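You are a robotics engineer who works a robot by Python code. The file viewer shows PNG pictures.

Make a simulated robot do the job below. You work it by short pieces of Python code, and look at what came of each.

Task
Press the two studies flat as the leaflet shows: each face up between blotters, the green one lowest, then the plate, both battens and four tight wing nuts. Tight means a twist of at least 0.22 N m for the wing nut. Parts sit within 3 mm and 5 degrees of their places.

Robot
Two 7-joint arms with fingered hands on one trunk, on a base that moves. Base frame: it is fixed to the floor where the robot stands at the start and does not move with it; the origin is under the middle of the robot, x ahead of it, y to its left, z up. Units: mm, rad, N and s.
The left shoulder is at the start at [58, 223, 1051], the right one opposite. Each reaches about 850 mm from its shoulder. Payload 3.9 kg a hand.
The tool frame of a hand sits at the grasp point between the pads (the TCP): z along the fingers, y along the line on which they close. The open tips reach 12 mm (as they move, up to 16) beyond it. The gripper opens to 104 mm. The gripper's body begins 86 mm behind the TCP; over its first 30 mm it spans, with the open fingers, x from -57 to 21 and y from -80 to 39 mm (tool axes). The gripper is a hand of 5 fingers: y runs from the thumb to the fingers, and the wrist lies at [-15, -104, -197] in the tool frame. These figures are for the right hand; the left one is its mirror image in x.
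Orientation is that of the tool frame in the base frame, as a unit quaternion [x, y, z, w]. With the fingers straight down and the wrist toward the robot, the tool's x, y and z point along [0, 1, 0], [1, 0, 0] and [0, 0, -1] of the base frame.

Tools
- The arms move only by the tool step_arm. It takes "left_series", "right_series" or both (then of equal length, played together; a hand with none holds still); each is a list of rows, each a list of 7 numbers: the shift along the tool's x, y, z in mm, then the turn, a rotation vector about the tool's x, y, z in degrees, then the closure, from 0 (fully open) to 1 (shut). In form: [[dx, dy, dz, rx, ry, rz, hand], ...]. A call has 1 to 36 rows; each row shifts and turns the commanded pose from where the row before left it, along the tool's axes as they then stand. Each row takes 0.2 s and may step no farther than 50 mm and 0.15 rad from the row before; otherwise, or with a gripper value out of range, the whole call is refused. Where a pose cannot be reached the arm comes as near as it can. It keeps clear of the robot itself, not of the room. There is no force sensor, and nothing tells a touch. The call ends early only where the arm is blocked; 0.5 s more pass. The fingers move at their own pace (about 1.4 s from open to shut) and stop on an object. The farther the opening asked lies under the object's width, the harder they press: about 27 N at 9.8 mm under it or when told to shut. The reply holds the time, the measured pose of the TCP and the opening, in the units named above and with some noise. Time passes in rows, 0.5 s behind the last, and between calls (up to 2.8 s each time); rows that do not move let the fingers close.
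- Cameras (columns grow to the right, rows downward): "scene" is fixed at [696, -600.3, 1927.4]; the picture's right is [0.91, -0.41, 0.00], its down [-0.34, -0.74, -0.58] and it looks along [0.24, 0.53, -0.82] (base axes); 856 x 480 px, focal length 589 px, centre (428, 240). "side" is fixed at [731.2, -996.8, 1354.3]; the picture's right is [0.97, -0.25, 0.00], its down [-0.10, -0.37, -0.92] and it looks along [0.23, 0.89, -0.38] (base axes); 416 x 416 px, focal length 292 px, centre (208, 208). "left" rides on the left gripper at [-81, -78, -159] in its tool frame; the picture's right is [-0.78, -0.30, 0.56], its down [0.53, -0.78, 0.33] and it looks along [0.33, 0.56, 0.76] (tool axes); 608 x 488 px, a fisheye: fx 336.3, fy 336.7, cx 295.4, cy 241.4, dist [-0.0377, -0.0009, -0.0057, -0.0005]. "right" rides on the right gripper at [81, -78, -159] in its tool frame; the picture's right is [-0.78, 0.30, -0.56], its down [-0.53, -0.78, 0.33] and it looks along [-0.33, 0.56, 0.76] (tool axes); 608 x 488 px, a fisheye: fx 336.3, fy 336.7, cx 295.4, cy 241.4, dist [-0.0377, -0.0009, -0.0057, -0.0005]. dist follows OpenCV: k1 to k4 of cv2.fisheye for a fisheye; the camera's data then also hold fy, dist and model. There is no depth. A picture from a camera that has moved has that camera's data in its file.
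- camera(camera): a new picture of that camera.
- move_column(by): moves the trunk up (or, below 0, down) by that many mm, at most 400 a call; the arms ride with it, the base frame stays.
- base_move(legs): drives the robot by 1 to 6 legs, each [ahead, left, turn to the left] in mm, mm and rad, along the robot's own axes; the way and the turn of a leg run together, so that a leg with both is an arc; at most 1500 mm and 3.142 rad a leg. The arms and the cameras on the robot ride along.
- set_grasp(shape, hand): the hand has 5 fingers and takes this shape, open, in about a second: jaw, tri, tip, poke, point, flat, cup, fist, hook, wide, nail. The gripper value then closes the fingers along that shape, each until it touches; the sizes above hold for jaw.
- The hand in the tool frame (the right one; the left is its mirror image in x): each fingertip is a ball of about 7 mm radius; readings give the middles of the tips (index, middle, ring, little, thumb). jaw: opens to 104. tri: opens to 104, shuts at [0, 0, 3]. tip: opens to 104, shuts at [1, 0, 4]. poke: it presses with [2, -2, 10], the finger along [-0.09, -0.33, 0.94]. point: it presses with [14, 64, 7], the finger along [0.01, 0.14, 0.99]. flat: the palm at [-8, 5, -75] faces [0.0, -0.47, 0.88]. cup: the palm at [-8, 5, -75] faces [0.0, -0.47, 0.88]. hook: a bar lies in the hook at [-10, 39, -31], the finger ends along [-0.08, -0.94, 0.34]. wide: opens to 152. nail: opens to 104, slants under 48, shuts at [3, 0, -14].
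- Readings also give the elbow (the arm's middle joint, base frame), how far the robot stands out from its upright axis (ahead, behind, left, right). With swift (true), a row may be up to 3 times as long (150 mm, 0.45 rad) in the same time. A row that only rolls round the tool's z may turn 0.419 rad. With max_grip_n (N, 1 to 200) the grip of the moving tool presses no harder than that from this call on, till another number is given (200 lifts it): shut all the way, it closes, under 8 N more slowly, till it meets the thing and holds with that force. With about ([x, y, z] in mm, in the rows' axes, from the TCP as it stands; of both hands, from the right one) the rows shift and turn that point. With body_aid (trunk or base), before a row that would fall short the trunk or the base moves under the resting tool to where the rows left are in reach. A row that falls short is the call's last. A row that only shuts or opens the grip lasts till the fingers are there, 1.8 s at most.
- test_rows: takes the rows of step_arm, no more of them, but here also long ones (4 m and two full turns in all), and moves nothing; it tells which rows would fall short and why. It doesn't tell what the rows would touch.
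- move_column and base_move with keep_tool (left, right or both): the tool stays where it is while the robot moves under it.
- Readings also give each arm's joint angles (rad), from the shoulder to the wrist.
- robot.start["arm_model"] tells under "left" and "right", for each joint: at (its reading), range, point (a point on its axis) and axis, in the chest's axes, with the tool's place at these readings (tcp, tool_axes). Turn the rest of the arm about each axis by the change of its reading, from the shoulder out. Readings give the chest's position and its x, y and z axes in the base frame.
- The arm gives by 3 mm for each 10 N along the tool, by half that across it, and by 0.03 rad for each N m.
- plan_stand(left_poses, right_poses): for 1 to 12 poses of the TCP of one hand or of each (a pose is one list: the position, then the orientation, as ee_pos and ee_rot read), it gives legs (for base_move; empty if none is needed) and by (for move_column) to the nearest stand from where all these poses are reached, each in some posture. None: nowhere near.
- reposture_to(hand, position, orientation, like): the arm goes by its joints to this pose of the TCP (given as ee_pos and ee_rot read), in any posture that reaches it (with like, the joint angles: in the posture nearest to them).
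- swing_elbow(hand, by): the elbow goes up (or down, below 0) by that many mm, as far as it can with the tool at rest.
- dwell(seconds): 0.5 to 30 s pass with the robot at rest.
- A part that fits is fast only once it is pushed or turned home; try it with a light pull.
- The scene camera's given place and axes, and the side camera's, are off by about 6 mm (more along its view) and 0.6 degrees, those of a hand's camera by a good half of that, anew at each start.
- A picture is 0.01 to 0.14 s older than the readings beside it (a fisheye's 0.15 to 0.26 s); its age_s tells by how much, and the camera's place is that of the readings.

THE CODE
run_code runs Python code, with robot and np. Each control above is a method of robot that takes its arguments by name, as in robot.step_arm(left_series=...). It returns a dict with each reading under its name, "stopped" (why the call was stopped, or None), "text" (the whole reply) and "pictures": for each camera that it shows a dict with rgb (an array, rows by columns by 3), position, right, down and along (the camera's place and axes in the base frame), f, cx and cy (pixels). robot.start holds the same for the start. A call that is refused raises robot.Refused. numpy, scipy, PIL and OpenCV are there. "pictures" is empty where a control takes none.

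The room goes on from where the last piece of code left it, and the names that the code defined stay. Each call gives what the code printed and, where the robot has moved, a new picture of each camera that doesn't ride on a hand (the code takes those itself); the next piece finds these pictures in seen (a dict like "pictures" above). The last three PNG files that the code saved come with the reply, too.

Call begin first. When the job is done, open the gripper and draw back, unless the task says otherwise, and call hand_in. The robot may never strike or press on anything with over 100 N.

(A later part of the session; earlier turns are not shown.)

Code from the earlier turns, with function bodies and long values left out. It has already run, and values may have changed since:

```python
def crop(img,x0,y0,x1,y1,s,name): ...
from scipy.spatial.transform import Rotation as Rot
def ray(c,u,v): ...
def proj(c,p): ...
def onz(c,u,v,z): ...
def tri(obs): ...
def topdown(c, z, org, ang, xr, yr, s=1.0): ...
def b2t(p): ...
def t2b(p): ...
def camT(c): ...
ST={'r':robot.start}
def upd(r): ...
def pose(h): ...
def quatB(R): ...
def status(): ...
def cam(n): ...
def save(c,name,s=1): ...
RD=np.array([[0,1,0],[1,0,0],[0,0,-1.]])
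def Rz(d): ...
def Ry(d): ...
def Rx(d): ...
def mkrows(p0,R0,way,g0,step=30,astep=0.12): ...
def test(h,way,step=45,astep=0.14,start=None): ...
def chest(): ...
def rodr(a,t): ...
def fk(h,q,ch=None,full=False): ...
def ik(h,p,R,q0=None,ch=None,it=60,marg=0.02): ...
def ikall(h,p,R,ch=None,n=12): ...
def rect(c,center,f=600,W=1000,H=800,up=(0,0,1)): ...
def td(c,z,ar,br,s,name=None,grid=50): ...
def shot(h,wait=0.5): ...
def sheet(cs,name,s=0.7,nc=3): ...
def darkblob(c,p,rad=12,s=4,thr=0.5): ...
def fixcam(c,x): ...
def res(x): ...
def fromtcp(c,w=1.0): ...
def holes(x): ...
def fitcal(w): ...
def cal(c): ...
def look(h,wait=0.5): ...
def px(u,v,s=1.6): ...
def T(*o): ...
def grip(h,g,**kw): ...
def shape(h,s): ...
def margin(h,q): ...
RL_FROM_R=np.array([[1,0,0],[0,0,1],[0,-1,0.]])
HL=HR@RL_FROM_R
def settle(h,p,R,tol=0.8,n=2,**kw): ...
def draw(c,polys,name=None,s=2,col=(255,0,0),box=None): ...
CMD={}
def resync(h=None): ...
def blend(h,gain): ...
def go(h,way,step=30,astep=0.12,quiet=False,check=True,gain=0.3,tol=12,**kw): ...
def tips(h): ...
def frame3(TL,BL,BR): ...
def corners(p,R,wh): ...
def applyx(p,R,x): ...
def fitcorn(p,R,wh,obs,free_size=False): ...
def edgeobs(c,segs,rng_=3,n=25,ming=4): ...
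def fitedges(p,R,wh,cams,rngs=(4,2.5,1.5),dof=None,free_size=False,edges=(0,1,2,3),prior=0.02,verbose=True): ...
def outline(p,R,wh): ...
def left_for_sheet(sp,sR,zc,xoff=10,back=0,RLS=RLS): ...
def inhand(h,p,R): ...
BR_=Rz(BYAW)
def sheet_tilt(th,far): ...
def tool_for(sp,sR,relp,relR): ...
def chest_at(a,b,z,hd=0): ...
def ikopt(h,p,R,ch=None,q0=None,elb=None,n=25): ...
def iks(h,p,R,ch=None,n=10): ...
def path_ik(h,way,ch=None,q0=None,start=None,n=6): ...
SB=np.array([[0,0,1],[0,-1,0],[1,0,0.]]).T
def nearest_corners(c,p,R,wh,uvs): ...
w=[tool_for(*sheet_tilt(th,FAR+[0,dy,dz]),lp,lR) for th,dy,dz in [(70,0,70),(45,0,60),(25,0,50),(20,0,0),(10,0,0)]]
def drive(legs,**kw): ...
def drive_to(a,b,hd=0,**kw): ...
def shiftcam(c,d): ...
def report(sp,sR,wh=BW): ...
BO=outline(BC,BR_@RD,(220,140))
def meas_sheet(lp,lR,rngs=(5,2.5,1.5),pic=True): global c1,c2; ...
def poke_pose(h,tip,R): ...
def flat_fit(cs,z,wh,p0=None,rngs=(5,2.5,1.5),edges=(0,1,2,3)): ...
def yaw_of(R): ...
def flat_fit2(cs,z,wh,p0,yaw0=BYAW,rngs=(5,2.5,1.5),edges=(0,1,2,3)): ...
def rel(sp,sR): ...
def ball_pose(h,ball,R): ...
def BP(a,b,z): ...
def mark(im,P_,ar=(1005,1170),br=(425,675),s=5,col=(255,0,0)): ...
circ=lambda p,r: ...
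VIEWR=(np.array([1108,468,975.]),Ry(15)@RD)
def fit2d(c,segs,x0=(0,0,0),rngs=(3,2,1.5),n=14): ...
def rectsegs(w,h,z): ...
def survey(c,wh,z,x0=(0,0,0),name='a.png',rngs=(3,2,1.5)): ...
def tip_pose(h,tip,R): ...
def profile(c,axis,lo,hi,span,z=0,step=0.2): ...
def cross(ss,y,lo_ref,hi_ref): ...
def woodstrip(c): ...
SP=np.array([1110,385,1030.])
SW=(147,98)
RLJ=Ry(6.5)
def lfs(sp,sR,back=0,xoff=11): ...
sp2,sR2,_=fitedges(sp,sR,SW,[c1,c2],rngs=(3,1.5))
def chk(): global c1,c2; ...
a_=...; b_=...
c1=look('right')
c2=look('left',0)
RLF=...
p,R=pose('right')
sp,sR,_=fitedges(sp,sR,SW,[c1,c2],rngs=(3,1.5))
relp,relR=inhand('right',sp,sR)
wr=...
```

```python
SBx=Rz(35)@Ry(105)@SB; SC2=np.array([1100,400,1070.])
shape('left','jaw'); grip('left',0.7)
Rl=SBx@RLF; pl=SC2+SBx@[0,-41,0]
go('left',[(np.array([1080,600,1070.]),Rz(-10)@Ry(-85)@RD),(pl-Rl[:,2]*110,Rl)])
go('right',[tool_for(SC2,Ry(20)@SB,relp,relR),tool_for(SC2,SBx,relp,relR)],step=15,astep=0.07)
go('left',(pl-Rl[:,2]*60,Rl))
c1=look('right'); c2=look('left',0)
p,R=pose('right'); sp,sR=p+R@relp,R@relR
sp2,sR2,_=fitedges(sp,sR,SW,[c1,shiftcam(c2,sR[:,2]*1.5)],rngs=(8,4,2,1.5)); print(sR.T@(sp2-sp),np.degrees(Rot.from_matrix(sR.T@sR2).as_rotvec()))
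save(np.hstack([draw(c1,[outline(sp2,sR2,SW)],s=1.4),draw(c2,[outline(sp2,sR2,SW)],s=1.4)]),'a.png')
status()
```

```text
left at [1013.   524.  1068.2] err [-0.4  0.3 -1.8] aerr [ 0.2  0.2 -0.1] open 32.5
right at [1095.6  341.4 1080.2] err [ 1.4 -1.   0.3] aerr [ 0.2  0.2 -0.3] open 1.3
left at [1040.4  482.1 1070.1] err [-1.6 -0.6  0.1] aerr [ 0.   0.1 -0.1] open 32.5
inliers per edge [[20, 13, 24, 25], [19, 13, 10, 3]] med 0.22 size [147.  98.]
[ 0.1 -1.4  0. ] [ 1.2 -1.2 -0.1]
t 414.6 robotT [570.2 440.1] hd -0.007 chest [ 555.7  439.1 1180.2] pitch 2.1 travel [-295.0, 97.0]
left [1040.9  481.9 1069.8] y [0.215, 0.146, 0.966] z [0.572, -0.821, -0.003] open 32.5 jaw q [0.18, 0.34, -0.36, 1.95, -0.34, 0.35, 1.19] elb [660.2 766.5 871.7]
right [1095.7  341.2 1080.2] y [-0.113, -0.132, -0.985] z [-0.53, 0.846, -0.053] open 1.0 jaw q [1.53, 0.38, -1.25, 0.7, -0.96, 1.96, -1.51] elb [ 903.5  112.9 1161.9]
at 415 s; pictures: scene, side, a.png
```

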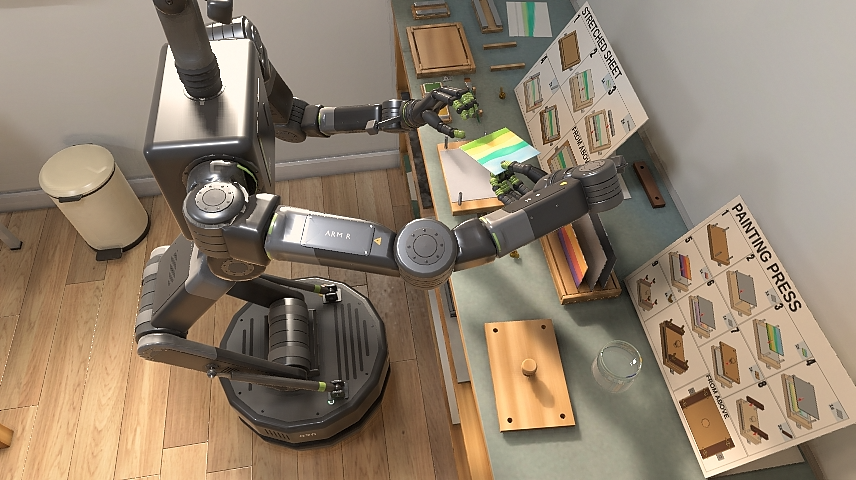

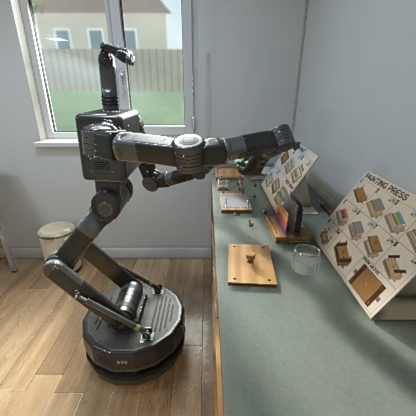

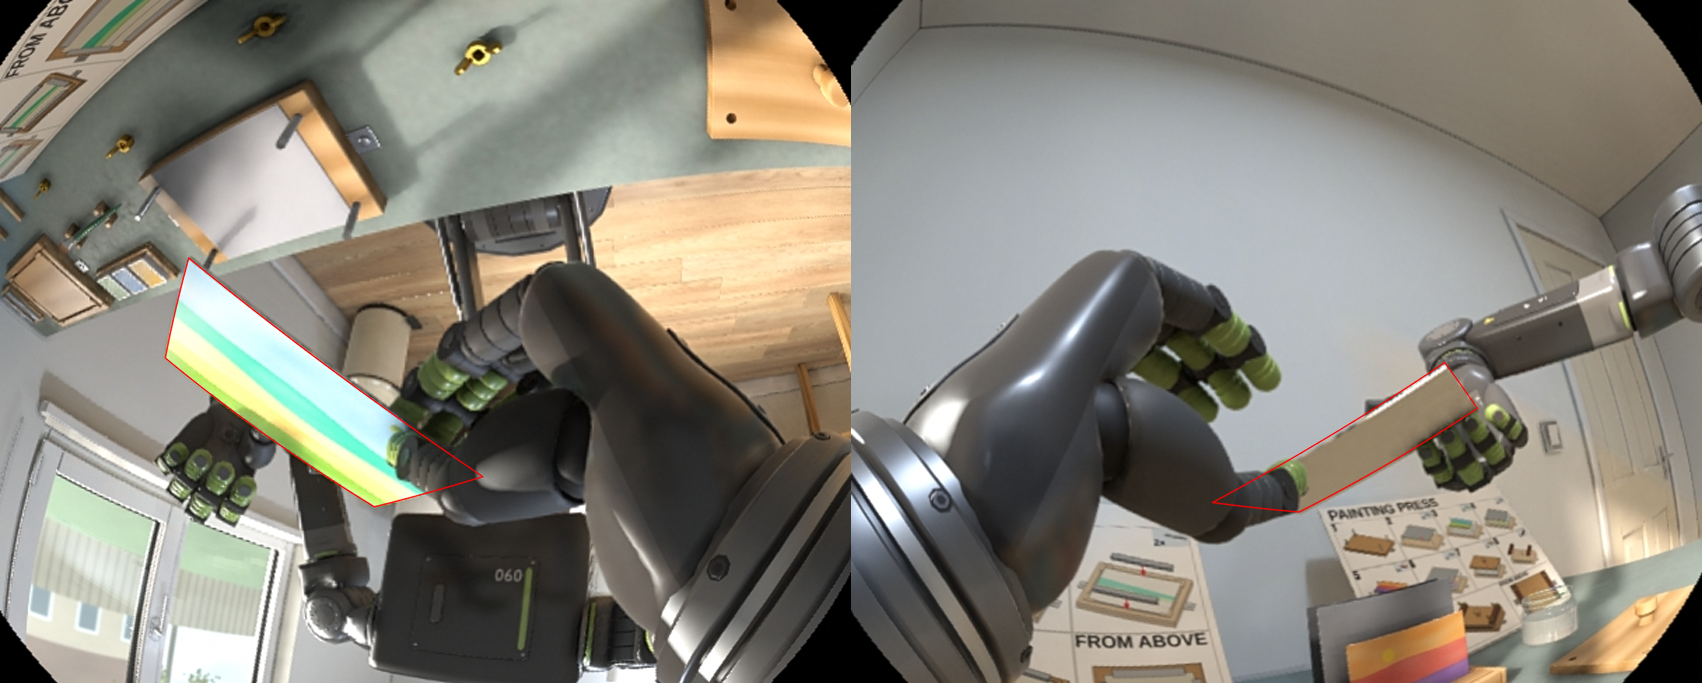

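```python
sp,sR=sp2,sR2
Rl=sR@RLF@Rz(6); pl=sp+sR@[1,-42,0.75]-Rl@[0,-1.0,0]
go('left',[(pl-Rl[:,2]*25,Rl),(pl,Rl)],step=8)
r=grip('left',1.0,max_grip_n=10); print(r['left_opening'],tips('left').tolist())
c1=look('right'); c2=look('left',0)
sp2,sR2,_=fitedges(sp,sR,SW,[c1,shiftcam(c2,sR[:,2]*1.5)],rngs=(5,3,1.5)); print(sR.T@(sp2-sp),np.degrees(Rot.from_matrix(sR.T@sR2).as_rotvec()))
# relabel: plane = underside, 'top' = pinched edge, third axis toward the fingers
FL2=np.diag([1,-1,-1.])
lp,lR=inhand('left',sp2+1.5*sR2[:,2],sR2@FL2); print(lp,np.degrees(Rot.from_matrix(lR@RL_FROM_R.T).as_rotvec()),(tips('left')-lp)@lR)
save(np.hstack([draw(c1,[outline(sp2,sR2,SW)],box=(50,120,400,420)),draw(c2,[outline(sp2,sR2,SW)],box=(200,150,550,450))]),'a.png')
```

```text
left at [1078.4  433.9 1072.8] err [ 0.3 -1.2  1.4] aerr [-0.3  0.1  0. ] open 32.5
0.0 [[-6.3, 5.3, 2.4], [10.8, 4.0, 4.2], [27.6, 0.6, 0.8], [42.4, 1.8, -12.4], [-1.7, -7.9, 1.4]]
inliers per edge [[20, 17, 19, 25], [2, 20, 11, 24]] med 0.24 size [147.  98.]
[ 0.6 -0.3 -0.3] [ 1.4 -3.  -0.1]
[-0.  -2.8 40.4] [ 1.7 -0.1 -8.9] [[-7.  37.4  6.4]
 [10.4 36.6  5.2]
 [26.6 39.8  6.2]
 [41.2 53.1  9.6]
 [ 1.3 36.9 -6.2]]
at 419 s; pictures: scene, side, a.png
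```

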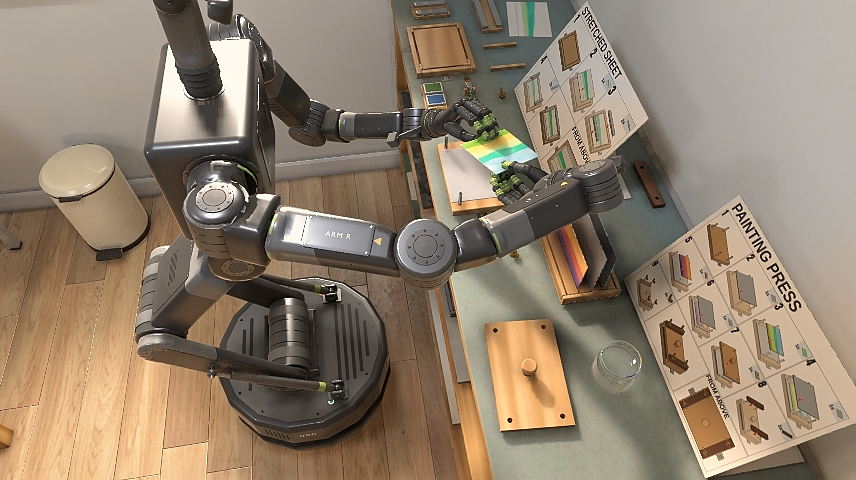

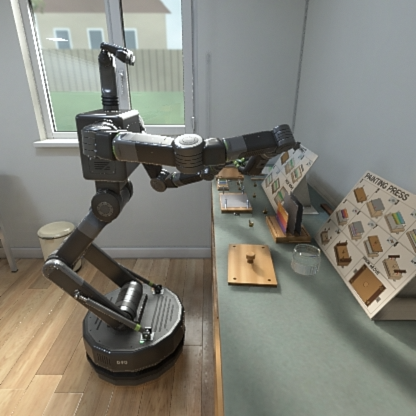

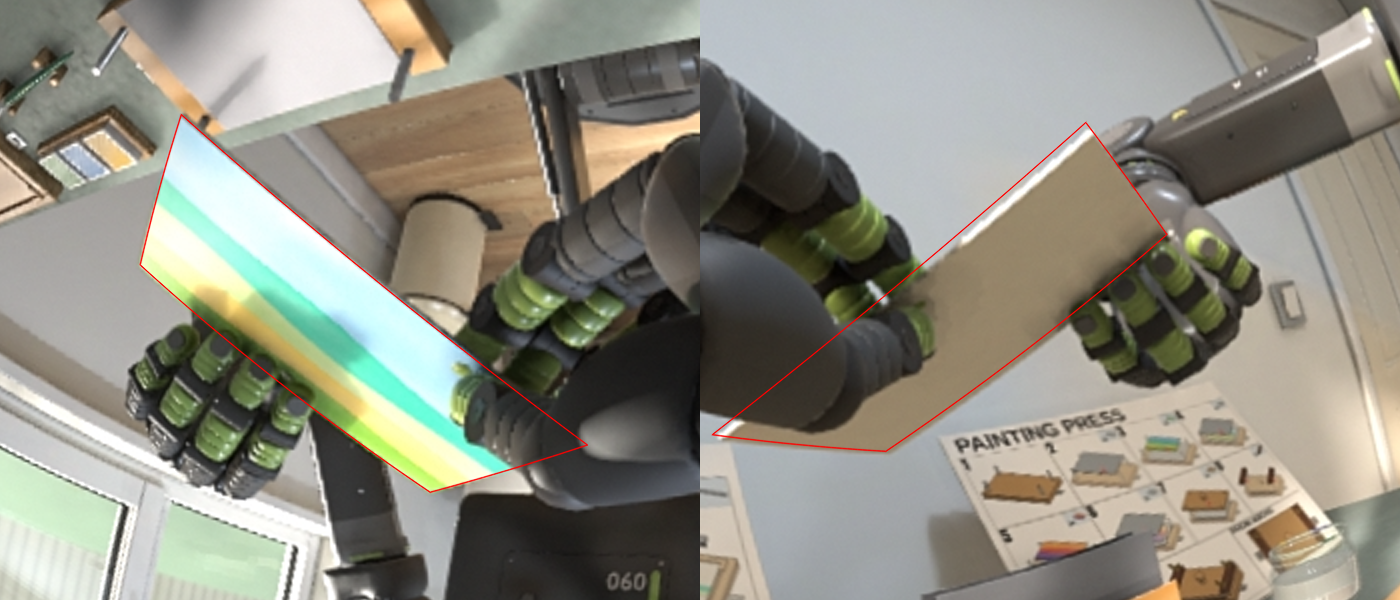

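```python
def sheet_tilt(th,far,half=68):
    c_,s_=np.cos(np.radians(th)),np.sin(np.radians(th))
    Rs=BR_@np.array([[0,1,0],[-c_,0,s_],[s_,0,c_]]).T
    return np.array(far,float)+Rs[:,1]*half,Rs
grip('right',0.75)
p,R=CMD['right']; go('right',(p+R@[0,0,-50],R),step=15)
p,R=CMD['right']
wr=[(np.array([1090,250,1070.]),Ry(20)@SB@RL_FROM_R.T),(np.array([1090,240,1040.]),RD)]
go('right',wr)
FARS=BP(49,0,2)
w=[tool_for(*sheet_tilt(th,FARS+[0,dy,dz],49),lp,lR) for th,dy,dz in [(20,0,130),(22,0,50),(20,0,0)]]
test('left',w,start=CMD['left']); path_ik('left',w); status()
```

```text
Traceback (most recent call last):
  File "code73", line 7, in <module>
    p,R=CMD['right']; go('right',(p+R@[0,0,-50],R),step=15)
                      ~~^^^^^^^^^^^^^^^^^^^^^^^^^^^^^^^^^^^
  File "code31", line 20, in go
    raise RuntimeError('not moved: '+t.split('\n')[0])
RuntimeError: not moved: right hand would fall short: row 4 (row 4: joint 6 at its end (1 is at the shoulder); short by 8.0 mm and 0.0 rad; no clear posture reaches the last pose from here; it does with the base 100.0 mm ahead and 0.0 to the left; it does with the tool turned by [0.297, 0.07, -0.419] rad about the base axes; with body_aid the robot looks for a place from which the rows are in reach)
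at 421 s; pictures: scene, side
```

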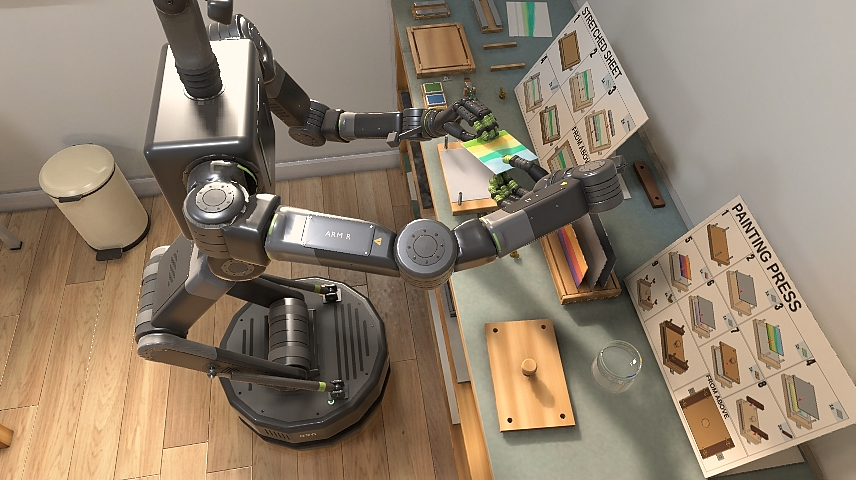

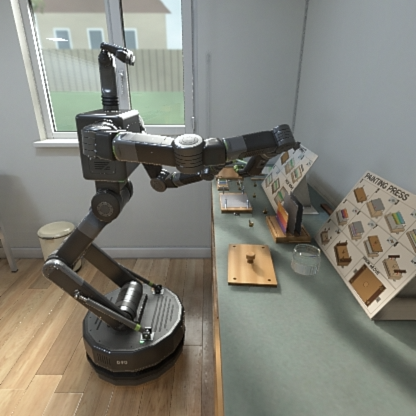

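```python
p,R=CMD['left']; go('left',(p+R@[0,0,-80],R),step=12)
wr=[(np.array([1070,270,1080.]),Rz(10)@Ry(90)@SB@RL_FROM_R.T),(np.array([1090,250,1070.]),Ry(20)@SB@RL_FROM_R.T),(np.array([1090,240,1040.]),RD)]
go('right',wr)
FARS=BP(49,0,2)
w=[tool_for(*sheet_tilt(th,FARS+[0,dy,dz],49),lp,lR) for th,dy,dz in [(20,0,130),(22,0,50),(20,0,0)]]
test('left',w,start=CMD['left']); path_ik('left',w); status()
```

```text
left at [1033.   500.4 1072.8] err [-0.1 -0.3 -1. ] aerr [-0.1 -0.1  0.2] open 0.0
right at [1089.3  239.7 1040.2] err [-0.7 -0.3  0.2] aerr [ 0.  -0.3 -0.1] open 24.7
every row is in reach
left fingertips at the last pose, as now bent (base frame): [[1165.0, 247.0, 876.0], [1169.0, 264.0, 875.0], [1170.0, 281.0, 877.0], [1164.0, 298.0, 885.0], [1162.0, 256.0, 865.0]]
   [1053.8  548.4 1003.6] [-0.06, 0.11, -0.38, 2.17, -1.13, -0.34, 0.92] m 0.34 elb [579.7 691.7 852.2] wr [834.6 577.5 969.9]
   [1055.   548.4  926.5] [0.07, 0.44, -0.72, 1.99, -1.49, -0.72, 1.54] m 0.53 elb [620.7 790.9 878. ] wr [834.7 577.6 900.4]
   [1053.8  548.4  873.6] [0.2, 0.53, -0.96, 1.79, -1.63, -0.94, 1.82] m 0.72 elb [651.6 813.2 893. ] wr [834.6 577.5 839.9]
t 428.9 robotT [570.2 440.1] hd -0.007 chest [ 555.1  439.7 1179.8] pitch 2.1 travel [-295.0, 97.0]
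left [1032.9  500.  1072.9] y [0.161, 0.084, 0.983] z [0.567, -0.824, -0.022] open 0.0 jaw q [0.18, 0.43, -0.34, 1.97, -0.31, 0.39, 1.18] elb [655.4 790.2 886.4]
right [1089.3  239.7 1040.2] y [1.0, -0.002, 0.006] z [0.006, 0.001, -1.0] open 24.7 jaw q [1.52, 0.86, -1.26, 1.92, -2.1, 1.47, -2.13] elb [ 819.5  -18.9 1162.6]
at 429 s; pictures: scene, side
```

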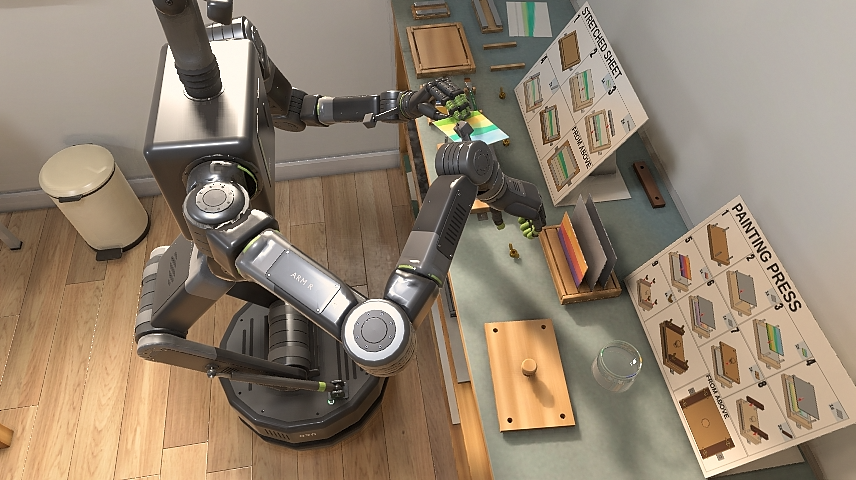

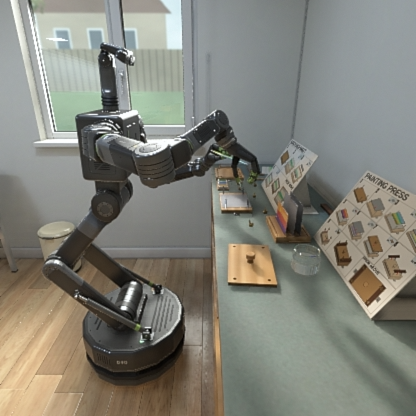

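```python
go('left',w[:2]+[tool_for(*sheet_tilt(22,FARS+[0,0,25],49),lp,lR)],step=15,astep=0.07)
grip('right',1.0,max_grip_n=200)
VIEW2=(np.array([1090,475,975.]),Ry(-5)@RD)
go('right',[([1090,400,1020],RD),VIEW2])
def meas_sheet(lp,lR,wh,th,rngs=(6,3,1.5),pic=True):
    global c1,c2
    c1=look('right'); c2=look('left',0)
    p,R=pose('left'); sp,sR=p+R@lp,R@lR
    sp,sR,_=fitedges(sp,sR,wh,[shiftcam(c1,sR[:,2]*th),c2],rngs=rngs)
    report(sp,sR,wh)
    if pic:
        save(np.hstack([draw(c1,[outline(sp+th*sR[:,2],sR,wh),BO],s=2,box=(0,130,330,488)),draw(c2,[outline(sp,sR,wh),BO],s=2,box=(178,130,608,488))]),'a.png')
    return sp,sR
sp,sR=meas_sheet(lp,lR,SW,1.5,rngs=(8,5,3,1.5)); lp2,lR2=inhand('left',sp,sR); print(lp2,np.degrees(Rot.from_matrix(lR2@RL_FROM_R.T).as_rotvec()))
```

```text
left at [1055.7  548.3  901.3] err [ 0.7 -0.1 -0.2] aerr [ 0.2 -0.4 -0. ] open 0.0
right at [1091.7  474.7  977.1] err [ 1.7 -0.3  2.1] aerr [-0.2 -0.  -0.2] open 0.1
inliers per edge [[10, 25, 25, 22], [9, 23, 25, 21]] med 0.15 size [147.  98.]
sheet corners rel. base (a,b,z): [[-40.5, 73.9, 57.1], [-36.9, -72.8, 67.2], [51.2, -73.6, 24.3], [47.6, 73.0, 14.2]]
[-1.3 -5.4 43.1] [  5.9  -0.7 -13.2]
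at 440 s; pictures: scene, side, a.png
```

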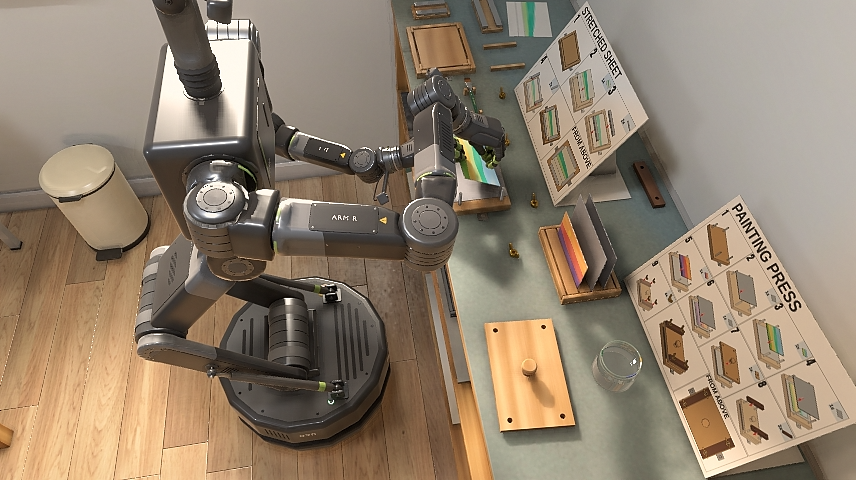

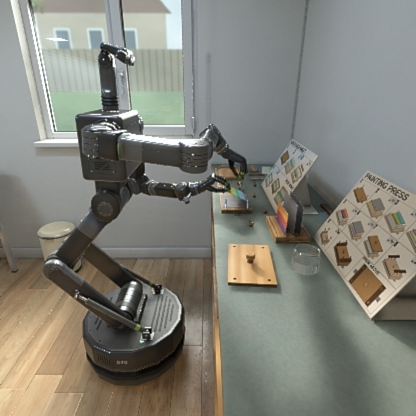

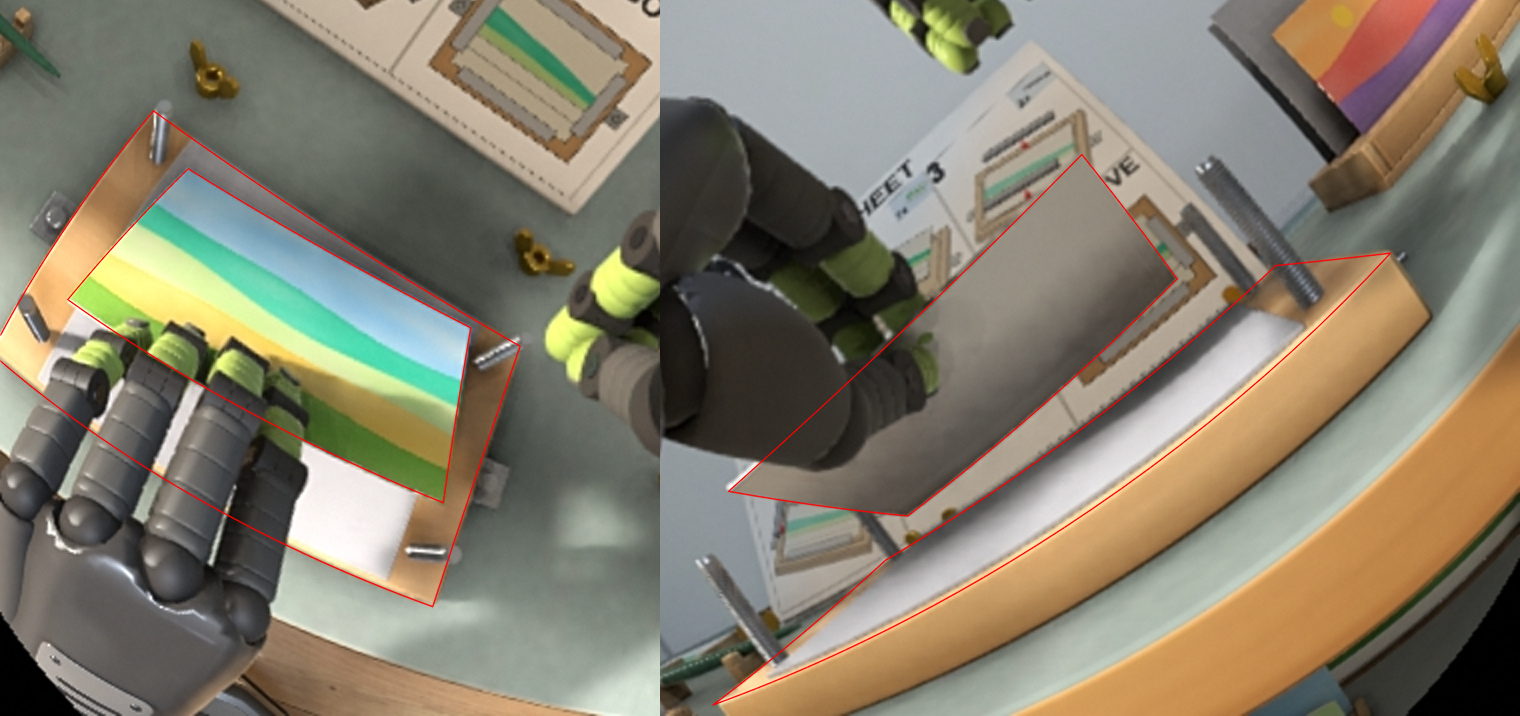

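```python
lp,lR=lp2,lR2
go('left',[tool_for(*sheet_tilt(23,FARS+[0,0,15],49),lp,lR),tool_for(*sheet_tilt(23,FARS+[0,0,5],49),lp,lR)],step=5,astep=0.04)
sp,sR=meas_sheet(lp,lR,SW,1.5); lp,lR=inhand('left',sp,sR)
pT,_=tool_for(*sheet_tilt(20,FARS,49),lp,lR); _,RTl=tool_for(*sheet_tilt(23,FARS,49),lp,lR)
go('left',(pT,RTl),step=3,gain=0)
sp,sR=meas_sheet(lp,lR,SW,1.5); print(pose('left')[0],tips('left').tolist(),tips('right').tolist())
```

```text
left at [1052.9  549.7  883.1] err [ 0.3  0.9 -0.5] aerr [-0.2  0.3 -0.1] open 0.0
inliers per edge [[13, 25, 25, 21], [8, 17, 16, 23]] med 0.16 size [147.  98.]
sheet corners rel. base (a,b,z): [[-41.7, 74.0, 45.1], [-41.8, -73.0, 46.2], [47.7, -73.4, 6.4], [47.9, 73.6, 5.2]]
left at [1050.9  547.8  874.5] err [-0.5 -0.8  1.1] aerr [-0.1 -0.1  0.1] open 0.0
inliers per edge [[9, 25, 25, 21], [8, 12, 1, 13]] med 0.19 size [147.  98.]
sheet corners rel. base (a,b,z): [[-43.6, 72.3, 35.9], [-42.2, -74.7, 36.7], [49.6, -74.0, 2.5], [48.3, 73.0, 1.6]]
[1051.   547.8  874.5] [[-5.6, 5.2, 4.0], [11.2, 1.7, 3.9], [26.7, -1.8, 0.5], [42.4, 1.8, -12.4], [-0.7, -6.6, 3.0]] [[6.9, 4.9, 5.3], [-10.1, 5.7, 2.8], [-28.0, 4.4, -0.1], [-43.5, 5.5, -12.8], [-1.3, 1.8, 0.3]]
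at 444 s; pictures: scene, side, a.png
```

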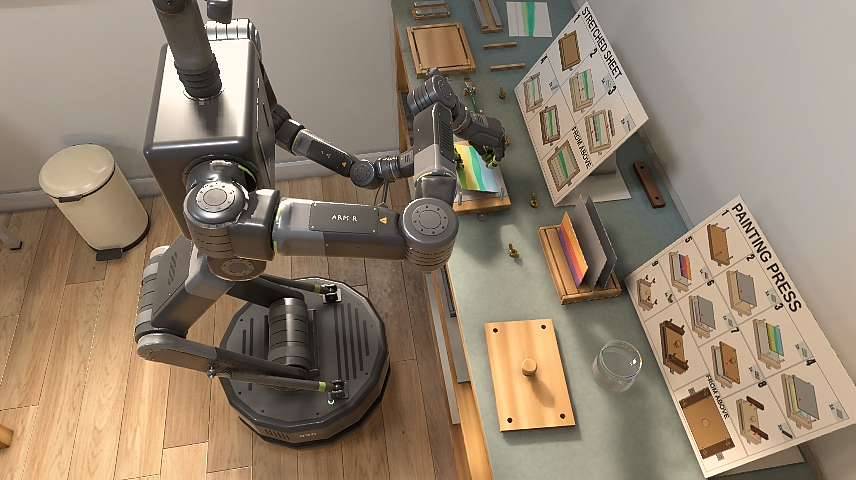

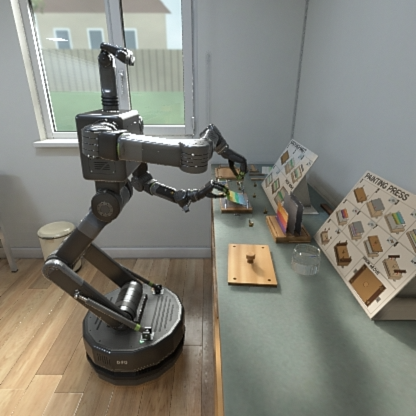

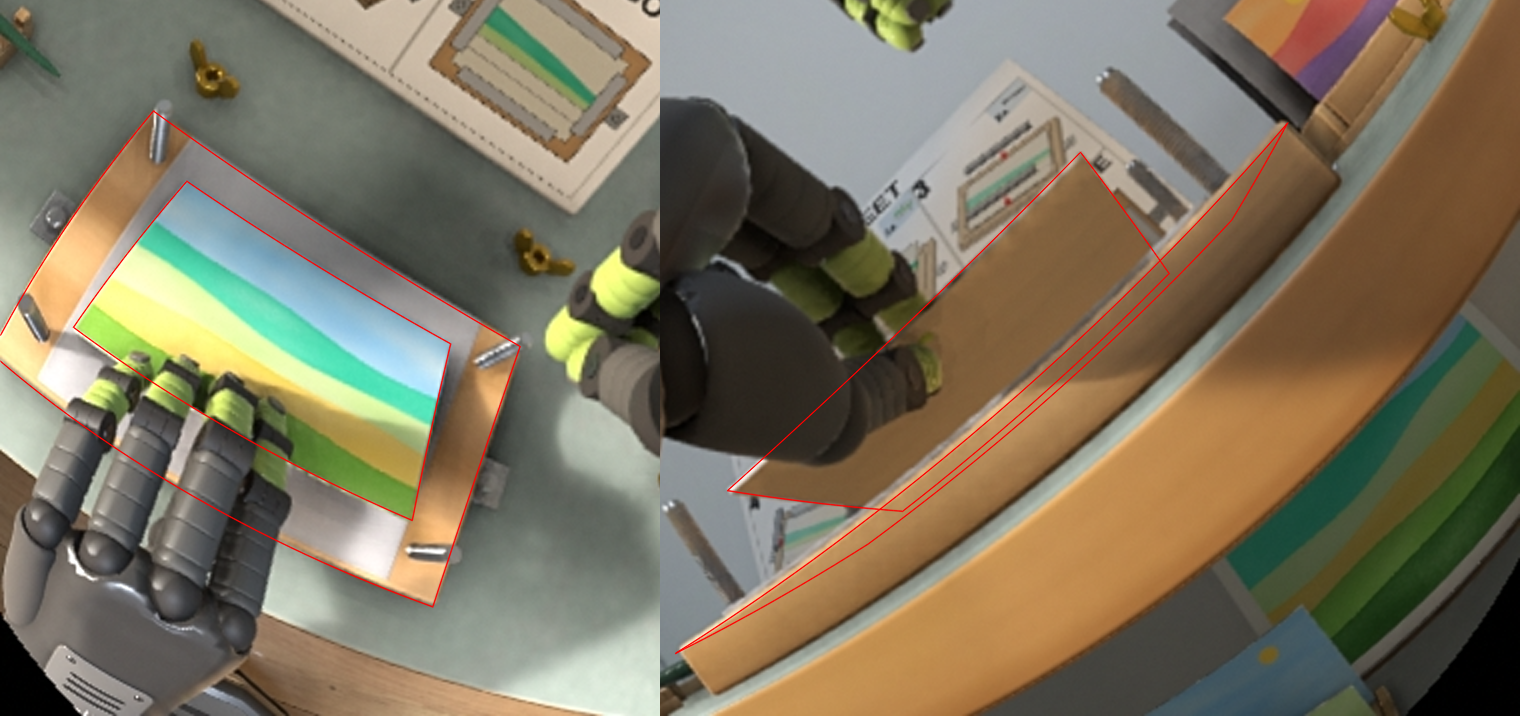

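```python
RHD=Ry(0)@RD@Ry(8.4)
def hold_pose(ball): 
    t=tips('right')[:3].mean(0); return np.array(ball)-RHD@t,RHD
go('right',[hold_pose(BP(42,0,70)),hold_pose(BP(42,0,22))],step=15)
go('right',hold_pose(BP(42,0,18)))
c=look('right'); save(c,'b.png',1.5)
hp=hold_pose(BP(42,0,11.5))
go('right',hp,step=2,gain=0); print(tips('right').tolist())
p,R=CMD['left']
go('left',[(p+[0,0,3],R,0.89,6)],gain=0); print(tips('left').tolist())
ca=look('left',0.5); cr1=look('right',0)
go('left',[(p+[-10,0,1],R,0.89,5),(p+[-26,0,0],R,0.89,8),(p+[-60,0,8],R,0.89)],gain=0)
cb=look('left',0.5); cr2=look('right',0)
p,R=CMD['right']; go('right',(p+[0,0,25],R),step=6,gain=0)
p,R=CMD['left']; go('left',(p+[-40,0,20],R))
go('right',VIEWR); c1=look('right')
sheet([ca,cr1,cb,cr2],'c.png',1.0,2)
print(woodstrip(c1)); off=survey(c1,SW,3.5,(0,0,0),rngs=(6,3,1.5))
```

```text
right at [1125.9  560.8  864.3] err [ 0.6  1.4 -1.4] aerr [0.3 0.3 0. ] open 0.1
right at [1125.   558.9  862.4] err [-0.3 -0.5  0.7] aerr [0.3 0.3 0. ] open 0.1
right at [1125.1  560.3  859.1] err [-0.2  0.9  3.9] aerr [0.2 0.1 0.1] open 0.1
[[6.9, 4.9, 5.3], [-10.1, 5.7, 2.8], [-28.0, 4.4, -0.1], [-43.5, 5.5, -12.8], [-1.3, 1.8, 0.3]]
left at [1050.6  549.1  876.8] err [-0.7  0.5  0.4] aerr [-0.2 -0.2 -0.1] open 12.5
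[[-6.4, 13.3, 3.9], [11.1, 11.8, 3.5], [27.0, 12.5, 0.2], [42.7, 15.1, -12.2], [0.4, -16.3, 2.9]]
left at [991.3 549.  880.7] err [-0.   0.3 -0.7] aerr [-0.1 -0.1 -0. ] open 12.0
right at [1125.5  558.7  879.8] err [ 0.2 -0.6 -0.4] aerr [ 0.1 -0.   0. ] open 0.1
left at [952.4 548.2 900.1] err [ 1.  -0.4 -1.3] aerr [-0.2 -0.2  0.1] open 12.0
right at [1106.1  469.   976.2] err [-1.9  1.   1.2] aerr [-0.1 -0.2  0.1] open 0.1
{'farL': 0.59, 'farR': 0.48, 'nearL': 1.7, 'nearR': 1.55}
base [0.13, 0.02, -0.0] [0.3, -0.3, 0.7, -0.3, -0.4, 0.3]
sheet [-0.76, -0.42, 1.27] [-0.7, -0.1, -0.4, -0.1]
=> offset a,b,yaw [-0.9 -0.4  1.3]
at 461 s; pictures: scene, side, b.png, c.png, a.png
```

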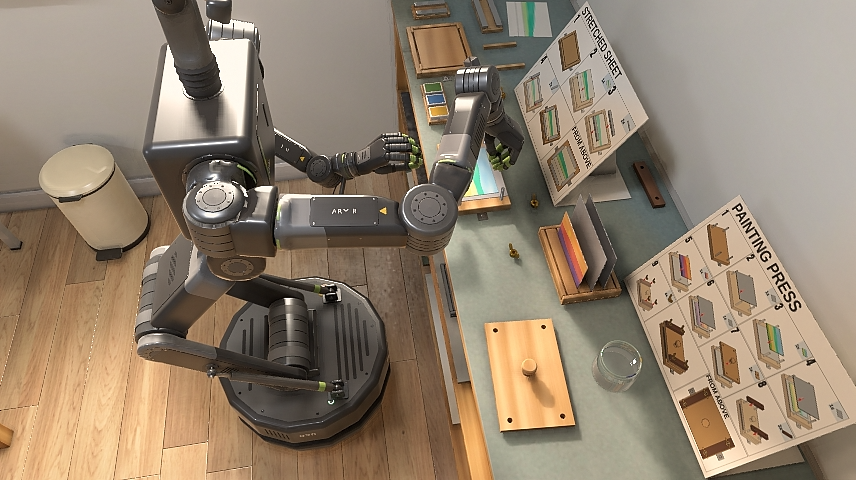

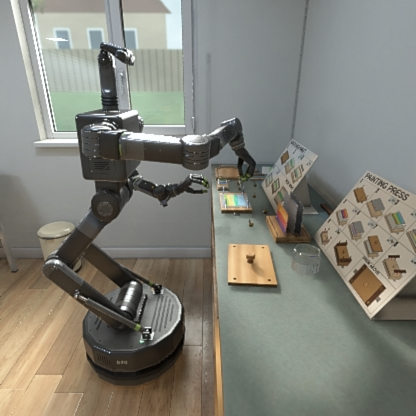

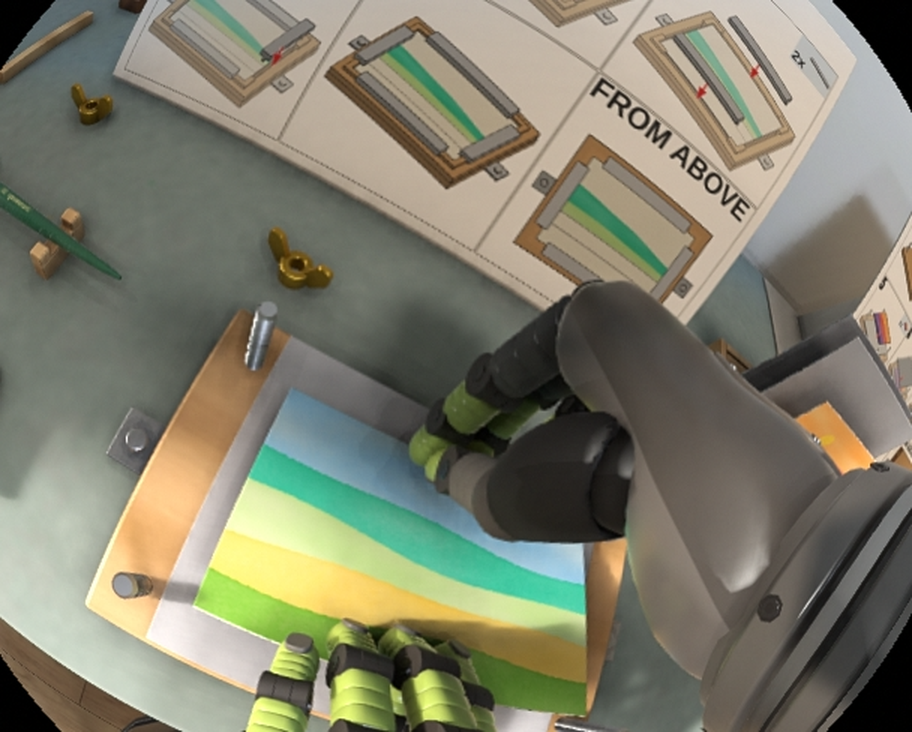

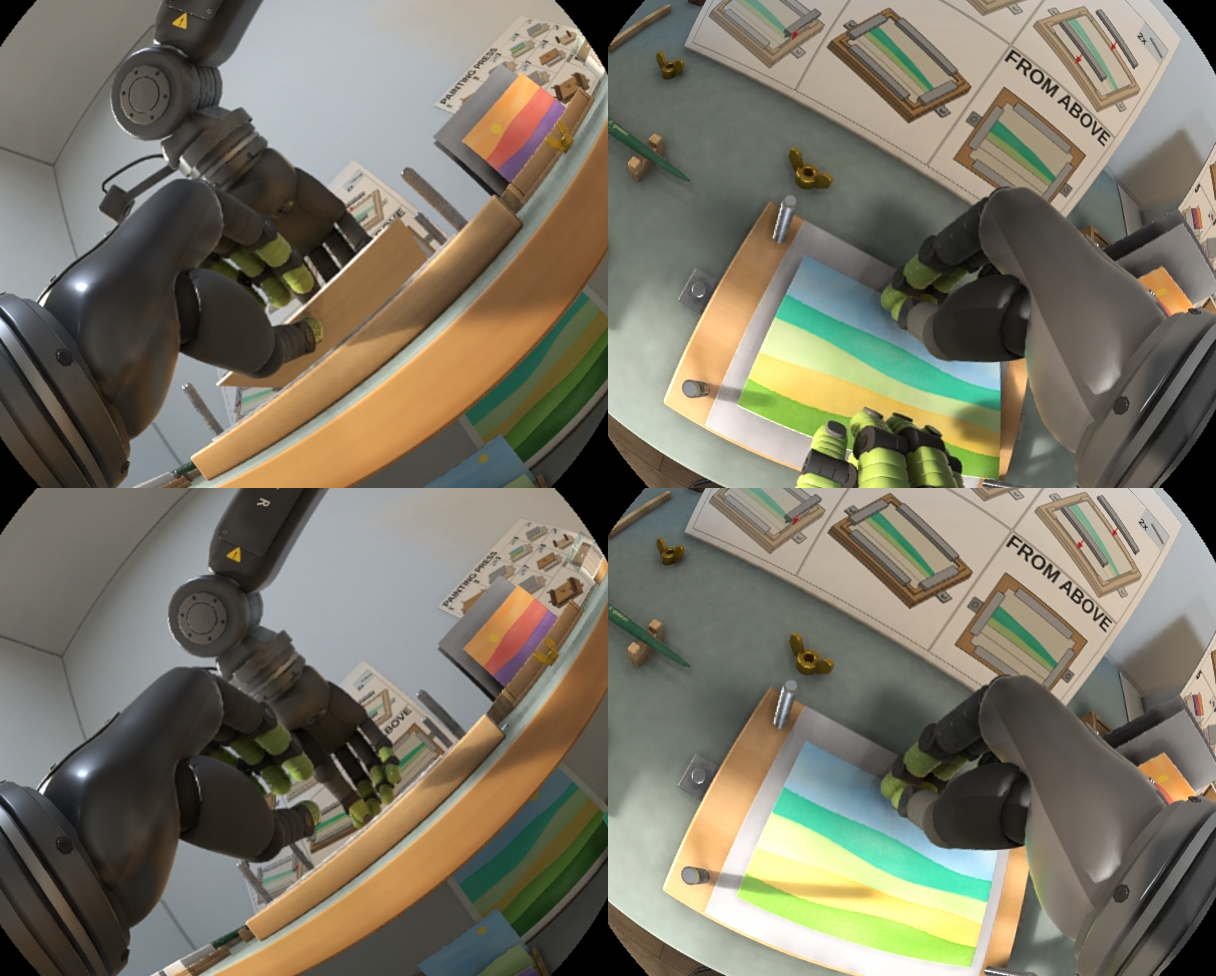

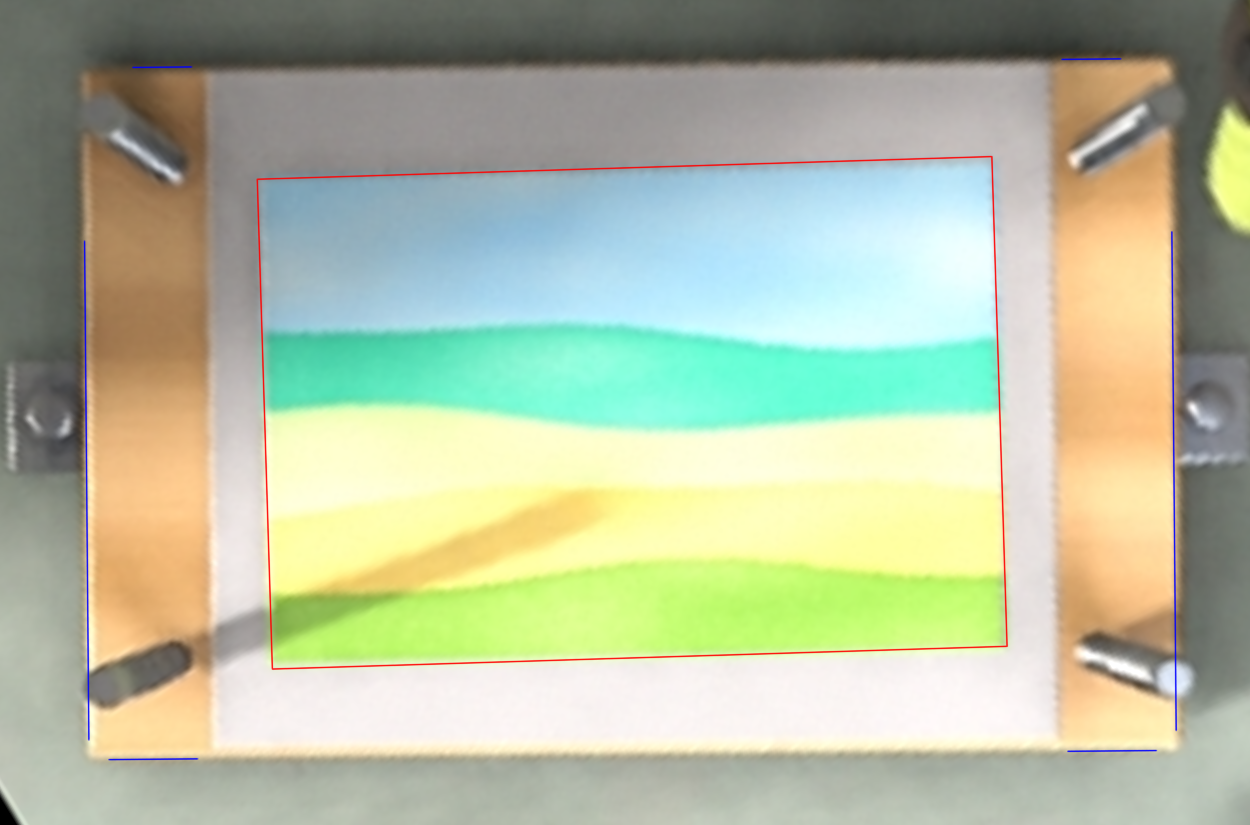

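```python
go('right',[([1080,380,1030],RD),([1020,150,1080],RD)])
p,R=CMD['left']
go('left',[(p+[20,0,50],R),([1050,560,1010],Ry(-45)@RD),([1100,540,1040],RD)])
grip('left',0.81)
drive_to(600,240)
go('left',[([1200,280,1030],RD),([1298,265,990],RD@Rz(5))],step=20)
c=look('left')
draw(c,[[[1292.5,349,961.5],[1293,181.3,961.5]],[[1273.5,348,961.5],[1275,181.3,961.5]]],'a.png',s=2.5,box=(150,150,608,488))
print(tips('left').tolist()); status()
```

```text
right at [1017.9  149.2 1083.8] err [-2.1 -0.8  3.8] aerr [ 0.1 -0.1 -0. ] open 0.1
left at [1100.3  535.7 1039.8] err [ 0.3 -4.3 -0.2] aerr [-0.   0.2 -0.1] open 12.0
robot [602.1 233.6] 0.002
left at [1297.3  263.8  991.4] err [-0.7 -1.2  1.4] aerr [ 0.3 -0.1  0.3] open 19.3
[[-6.2, 17.3, 3.7], [10.1, 17.0, 4.0], [27.1, 17.1, -0.2], [42.7, 20.1, -12.3], [-0.3, -17.0, 3.5]]
t 475.3 robotT [602.  233.7] hd 0.002 chest [ 586.5  232.1 1179.9] pitch 2.1 travel [-294.0, 97.0]
left [1297.4  266.4  992.5] y [0.997, -0.082, 0.005] z [0.005, 0.006, -1.0] open 19.3 jaw q [1.36, 0.02, -0.88, 0.84, 0.57, -1.31, 0.53] elb [ 944.3  448.6 1109. ]
right [1052.3  -54.8 1081.8] y [1.0, 0.005, -0.003] z [-0.003, 0.002, -1.0] open 0.1 jaw q [1.55, 1.2, -1.15, 2.11, -1.9, 1.49, -2.27] elb [ 761.9 -285.3 1181.1]
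at 475 s; pictures: scene, side, a.png
```

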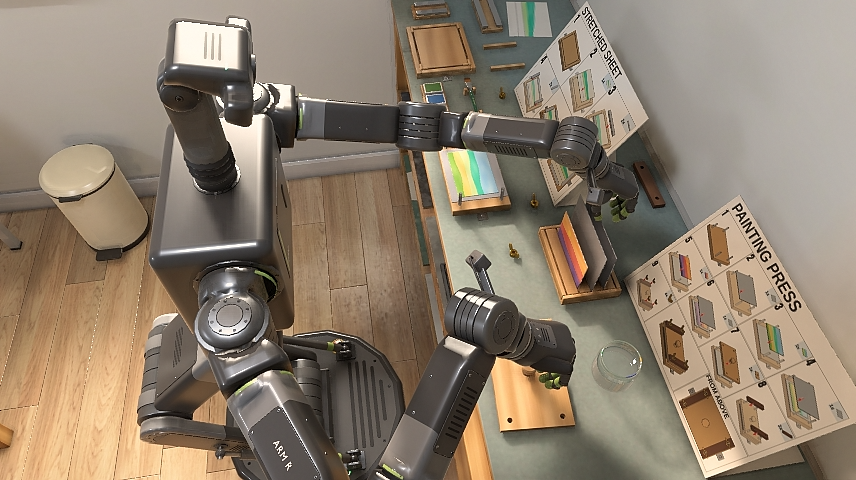

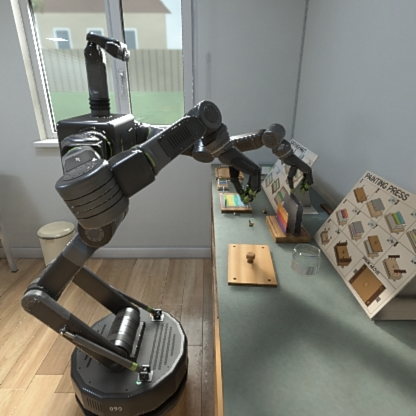

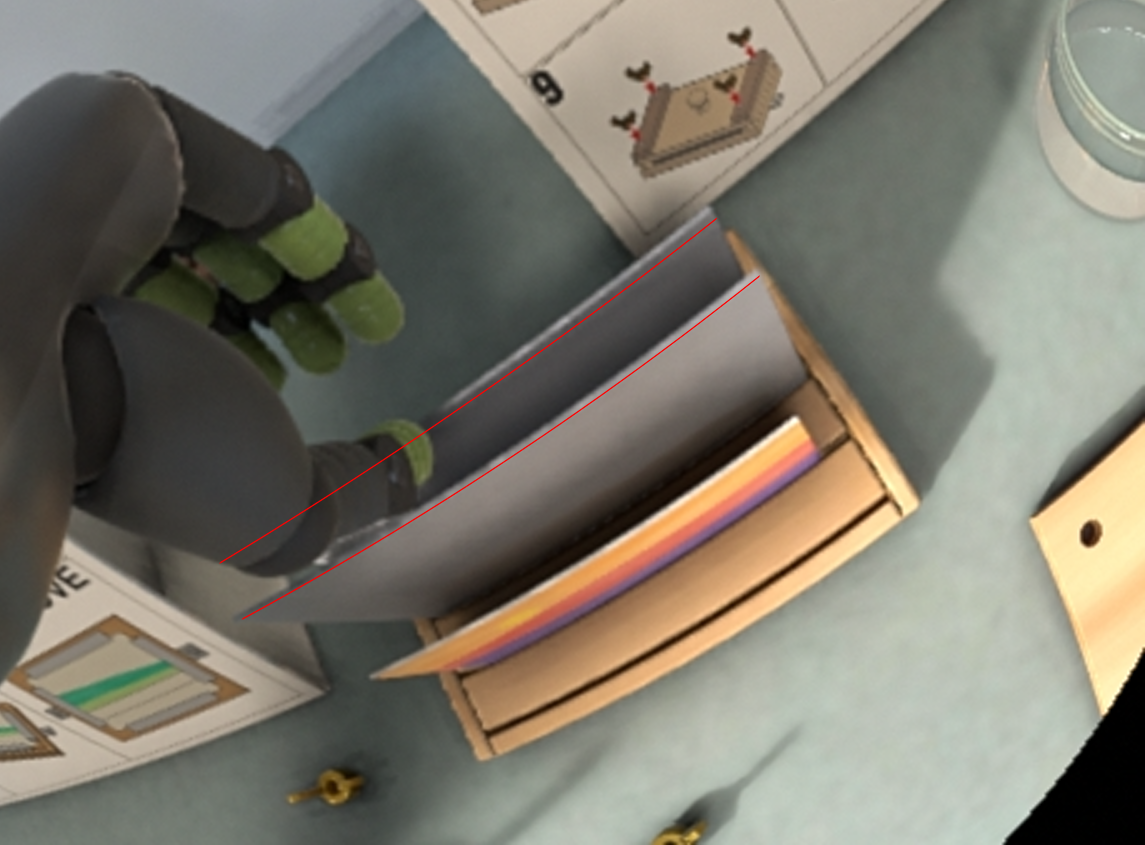

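```python
def boxpx(u,v,s,box): return ((u+box[0]*s+.5)/s-.5,(v+box[1]*s+.5)/s-.5)
bx=(150,150)
for uv in [(710,209),(560,322),(450,402),(755,272),(600,388),(450,490)]: print(onz(c,*boxpx(*uv,2.5,bx),961.5))
RG=RD@Rz(5)
go('left',([1302.5,265,967],RG),step=5)
c=look('left'); save(rect(c,[1290,265,960],f=1200,W=700,H=600),'b.png')
go('left',[([1306,265,965.5],RG),([1306,265,955],RG)],step=3,gain=0)
go('left',([1299.5,265,955],RG,1.0,8),gain=0,max_grip_n=10); upd(robot.dwell(seconds=0.5)); print(tips('left').tolist())
go('left',([1299,265,985],RG),step=5,gain=0)
c=look('left'); save(c,'a.png',1.5)
```

```text
[1295.8  181.1  961.5]
[1296.   226.7  961.5]
[1295.6  261.4  961.5]
[1276.3  181.5  961.5]
[1276.1  226.6  961.5]
[1275.6  271.7  961.5]
left at [1301.   266.1  967.7] err [-1.5  1.1  0.7] aerr [-0.1  0.1  0.4] open 19.3
left at [1306.1  265.8  953.9] err [ 0.1  0.8 -1.1] aerr [-0.1  0.1 -0. ] open 19.3
left at [1300.9  266.2  954.9] err [ 1.4  1.2 -0.1] aerr [-0.1 -0.1 -0.2] open 5.3
[[-6.5, 7.4, 3.4], [10.8, 7.3, 3.6], [28.0, 6.4, -0.8], [43.0, 6.9, -12.9], [-1.5, -5.1, 1.1]]
left at [1299.9  267.6  985.4] err [0.9 2.6 0.4] aerr [-0.2 -0.  -0.1] open 5.3
at 485 s; pictures: scene, side, b.png, a.png
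```

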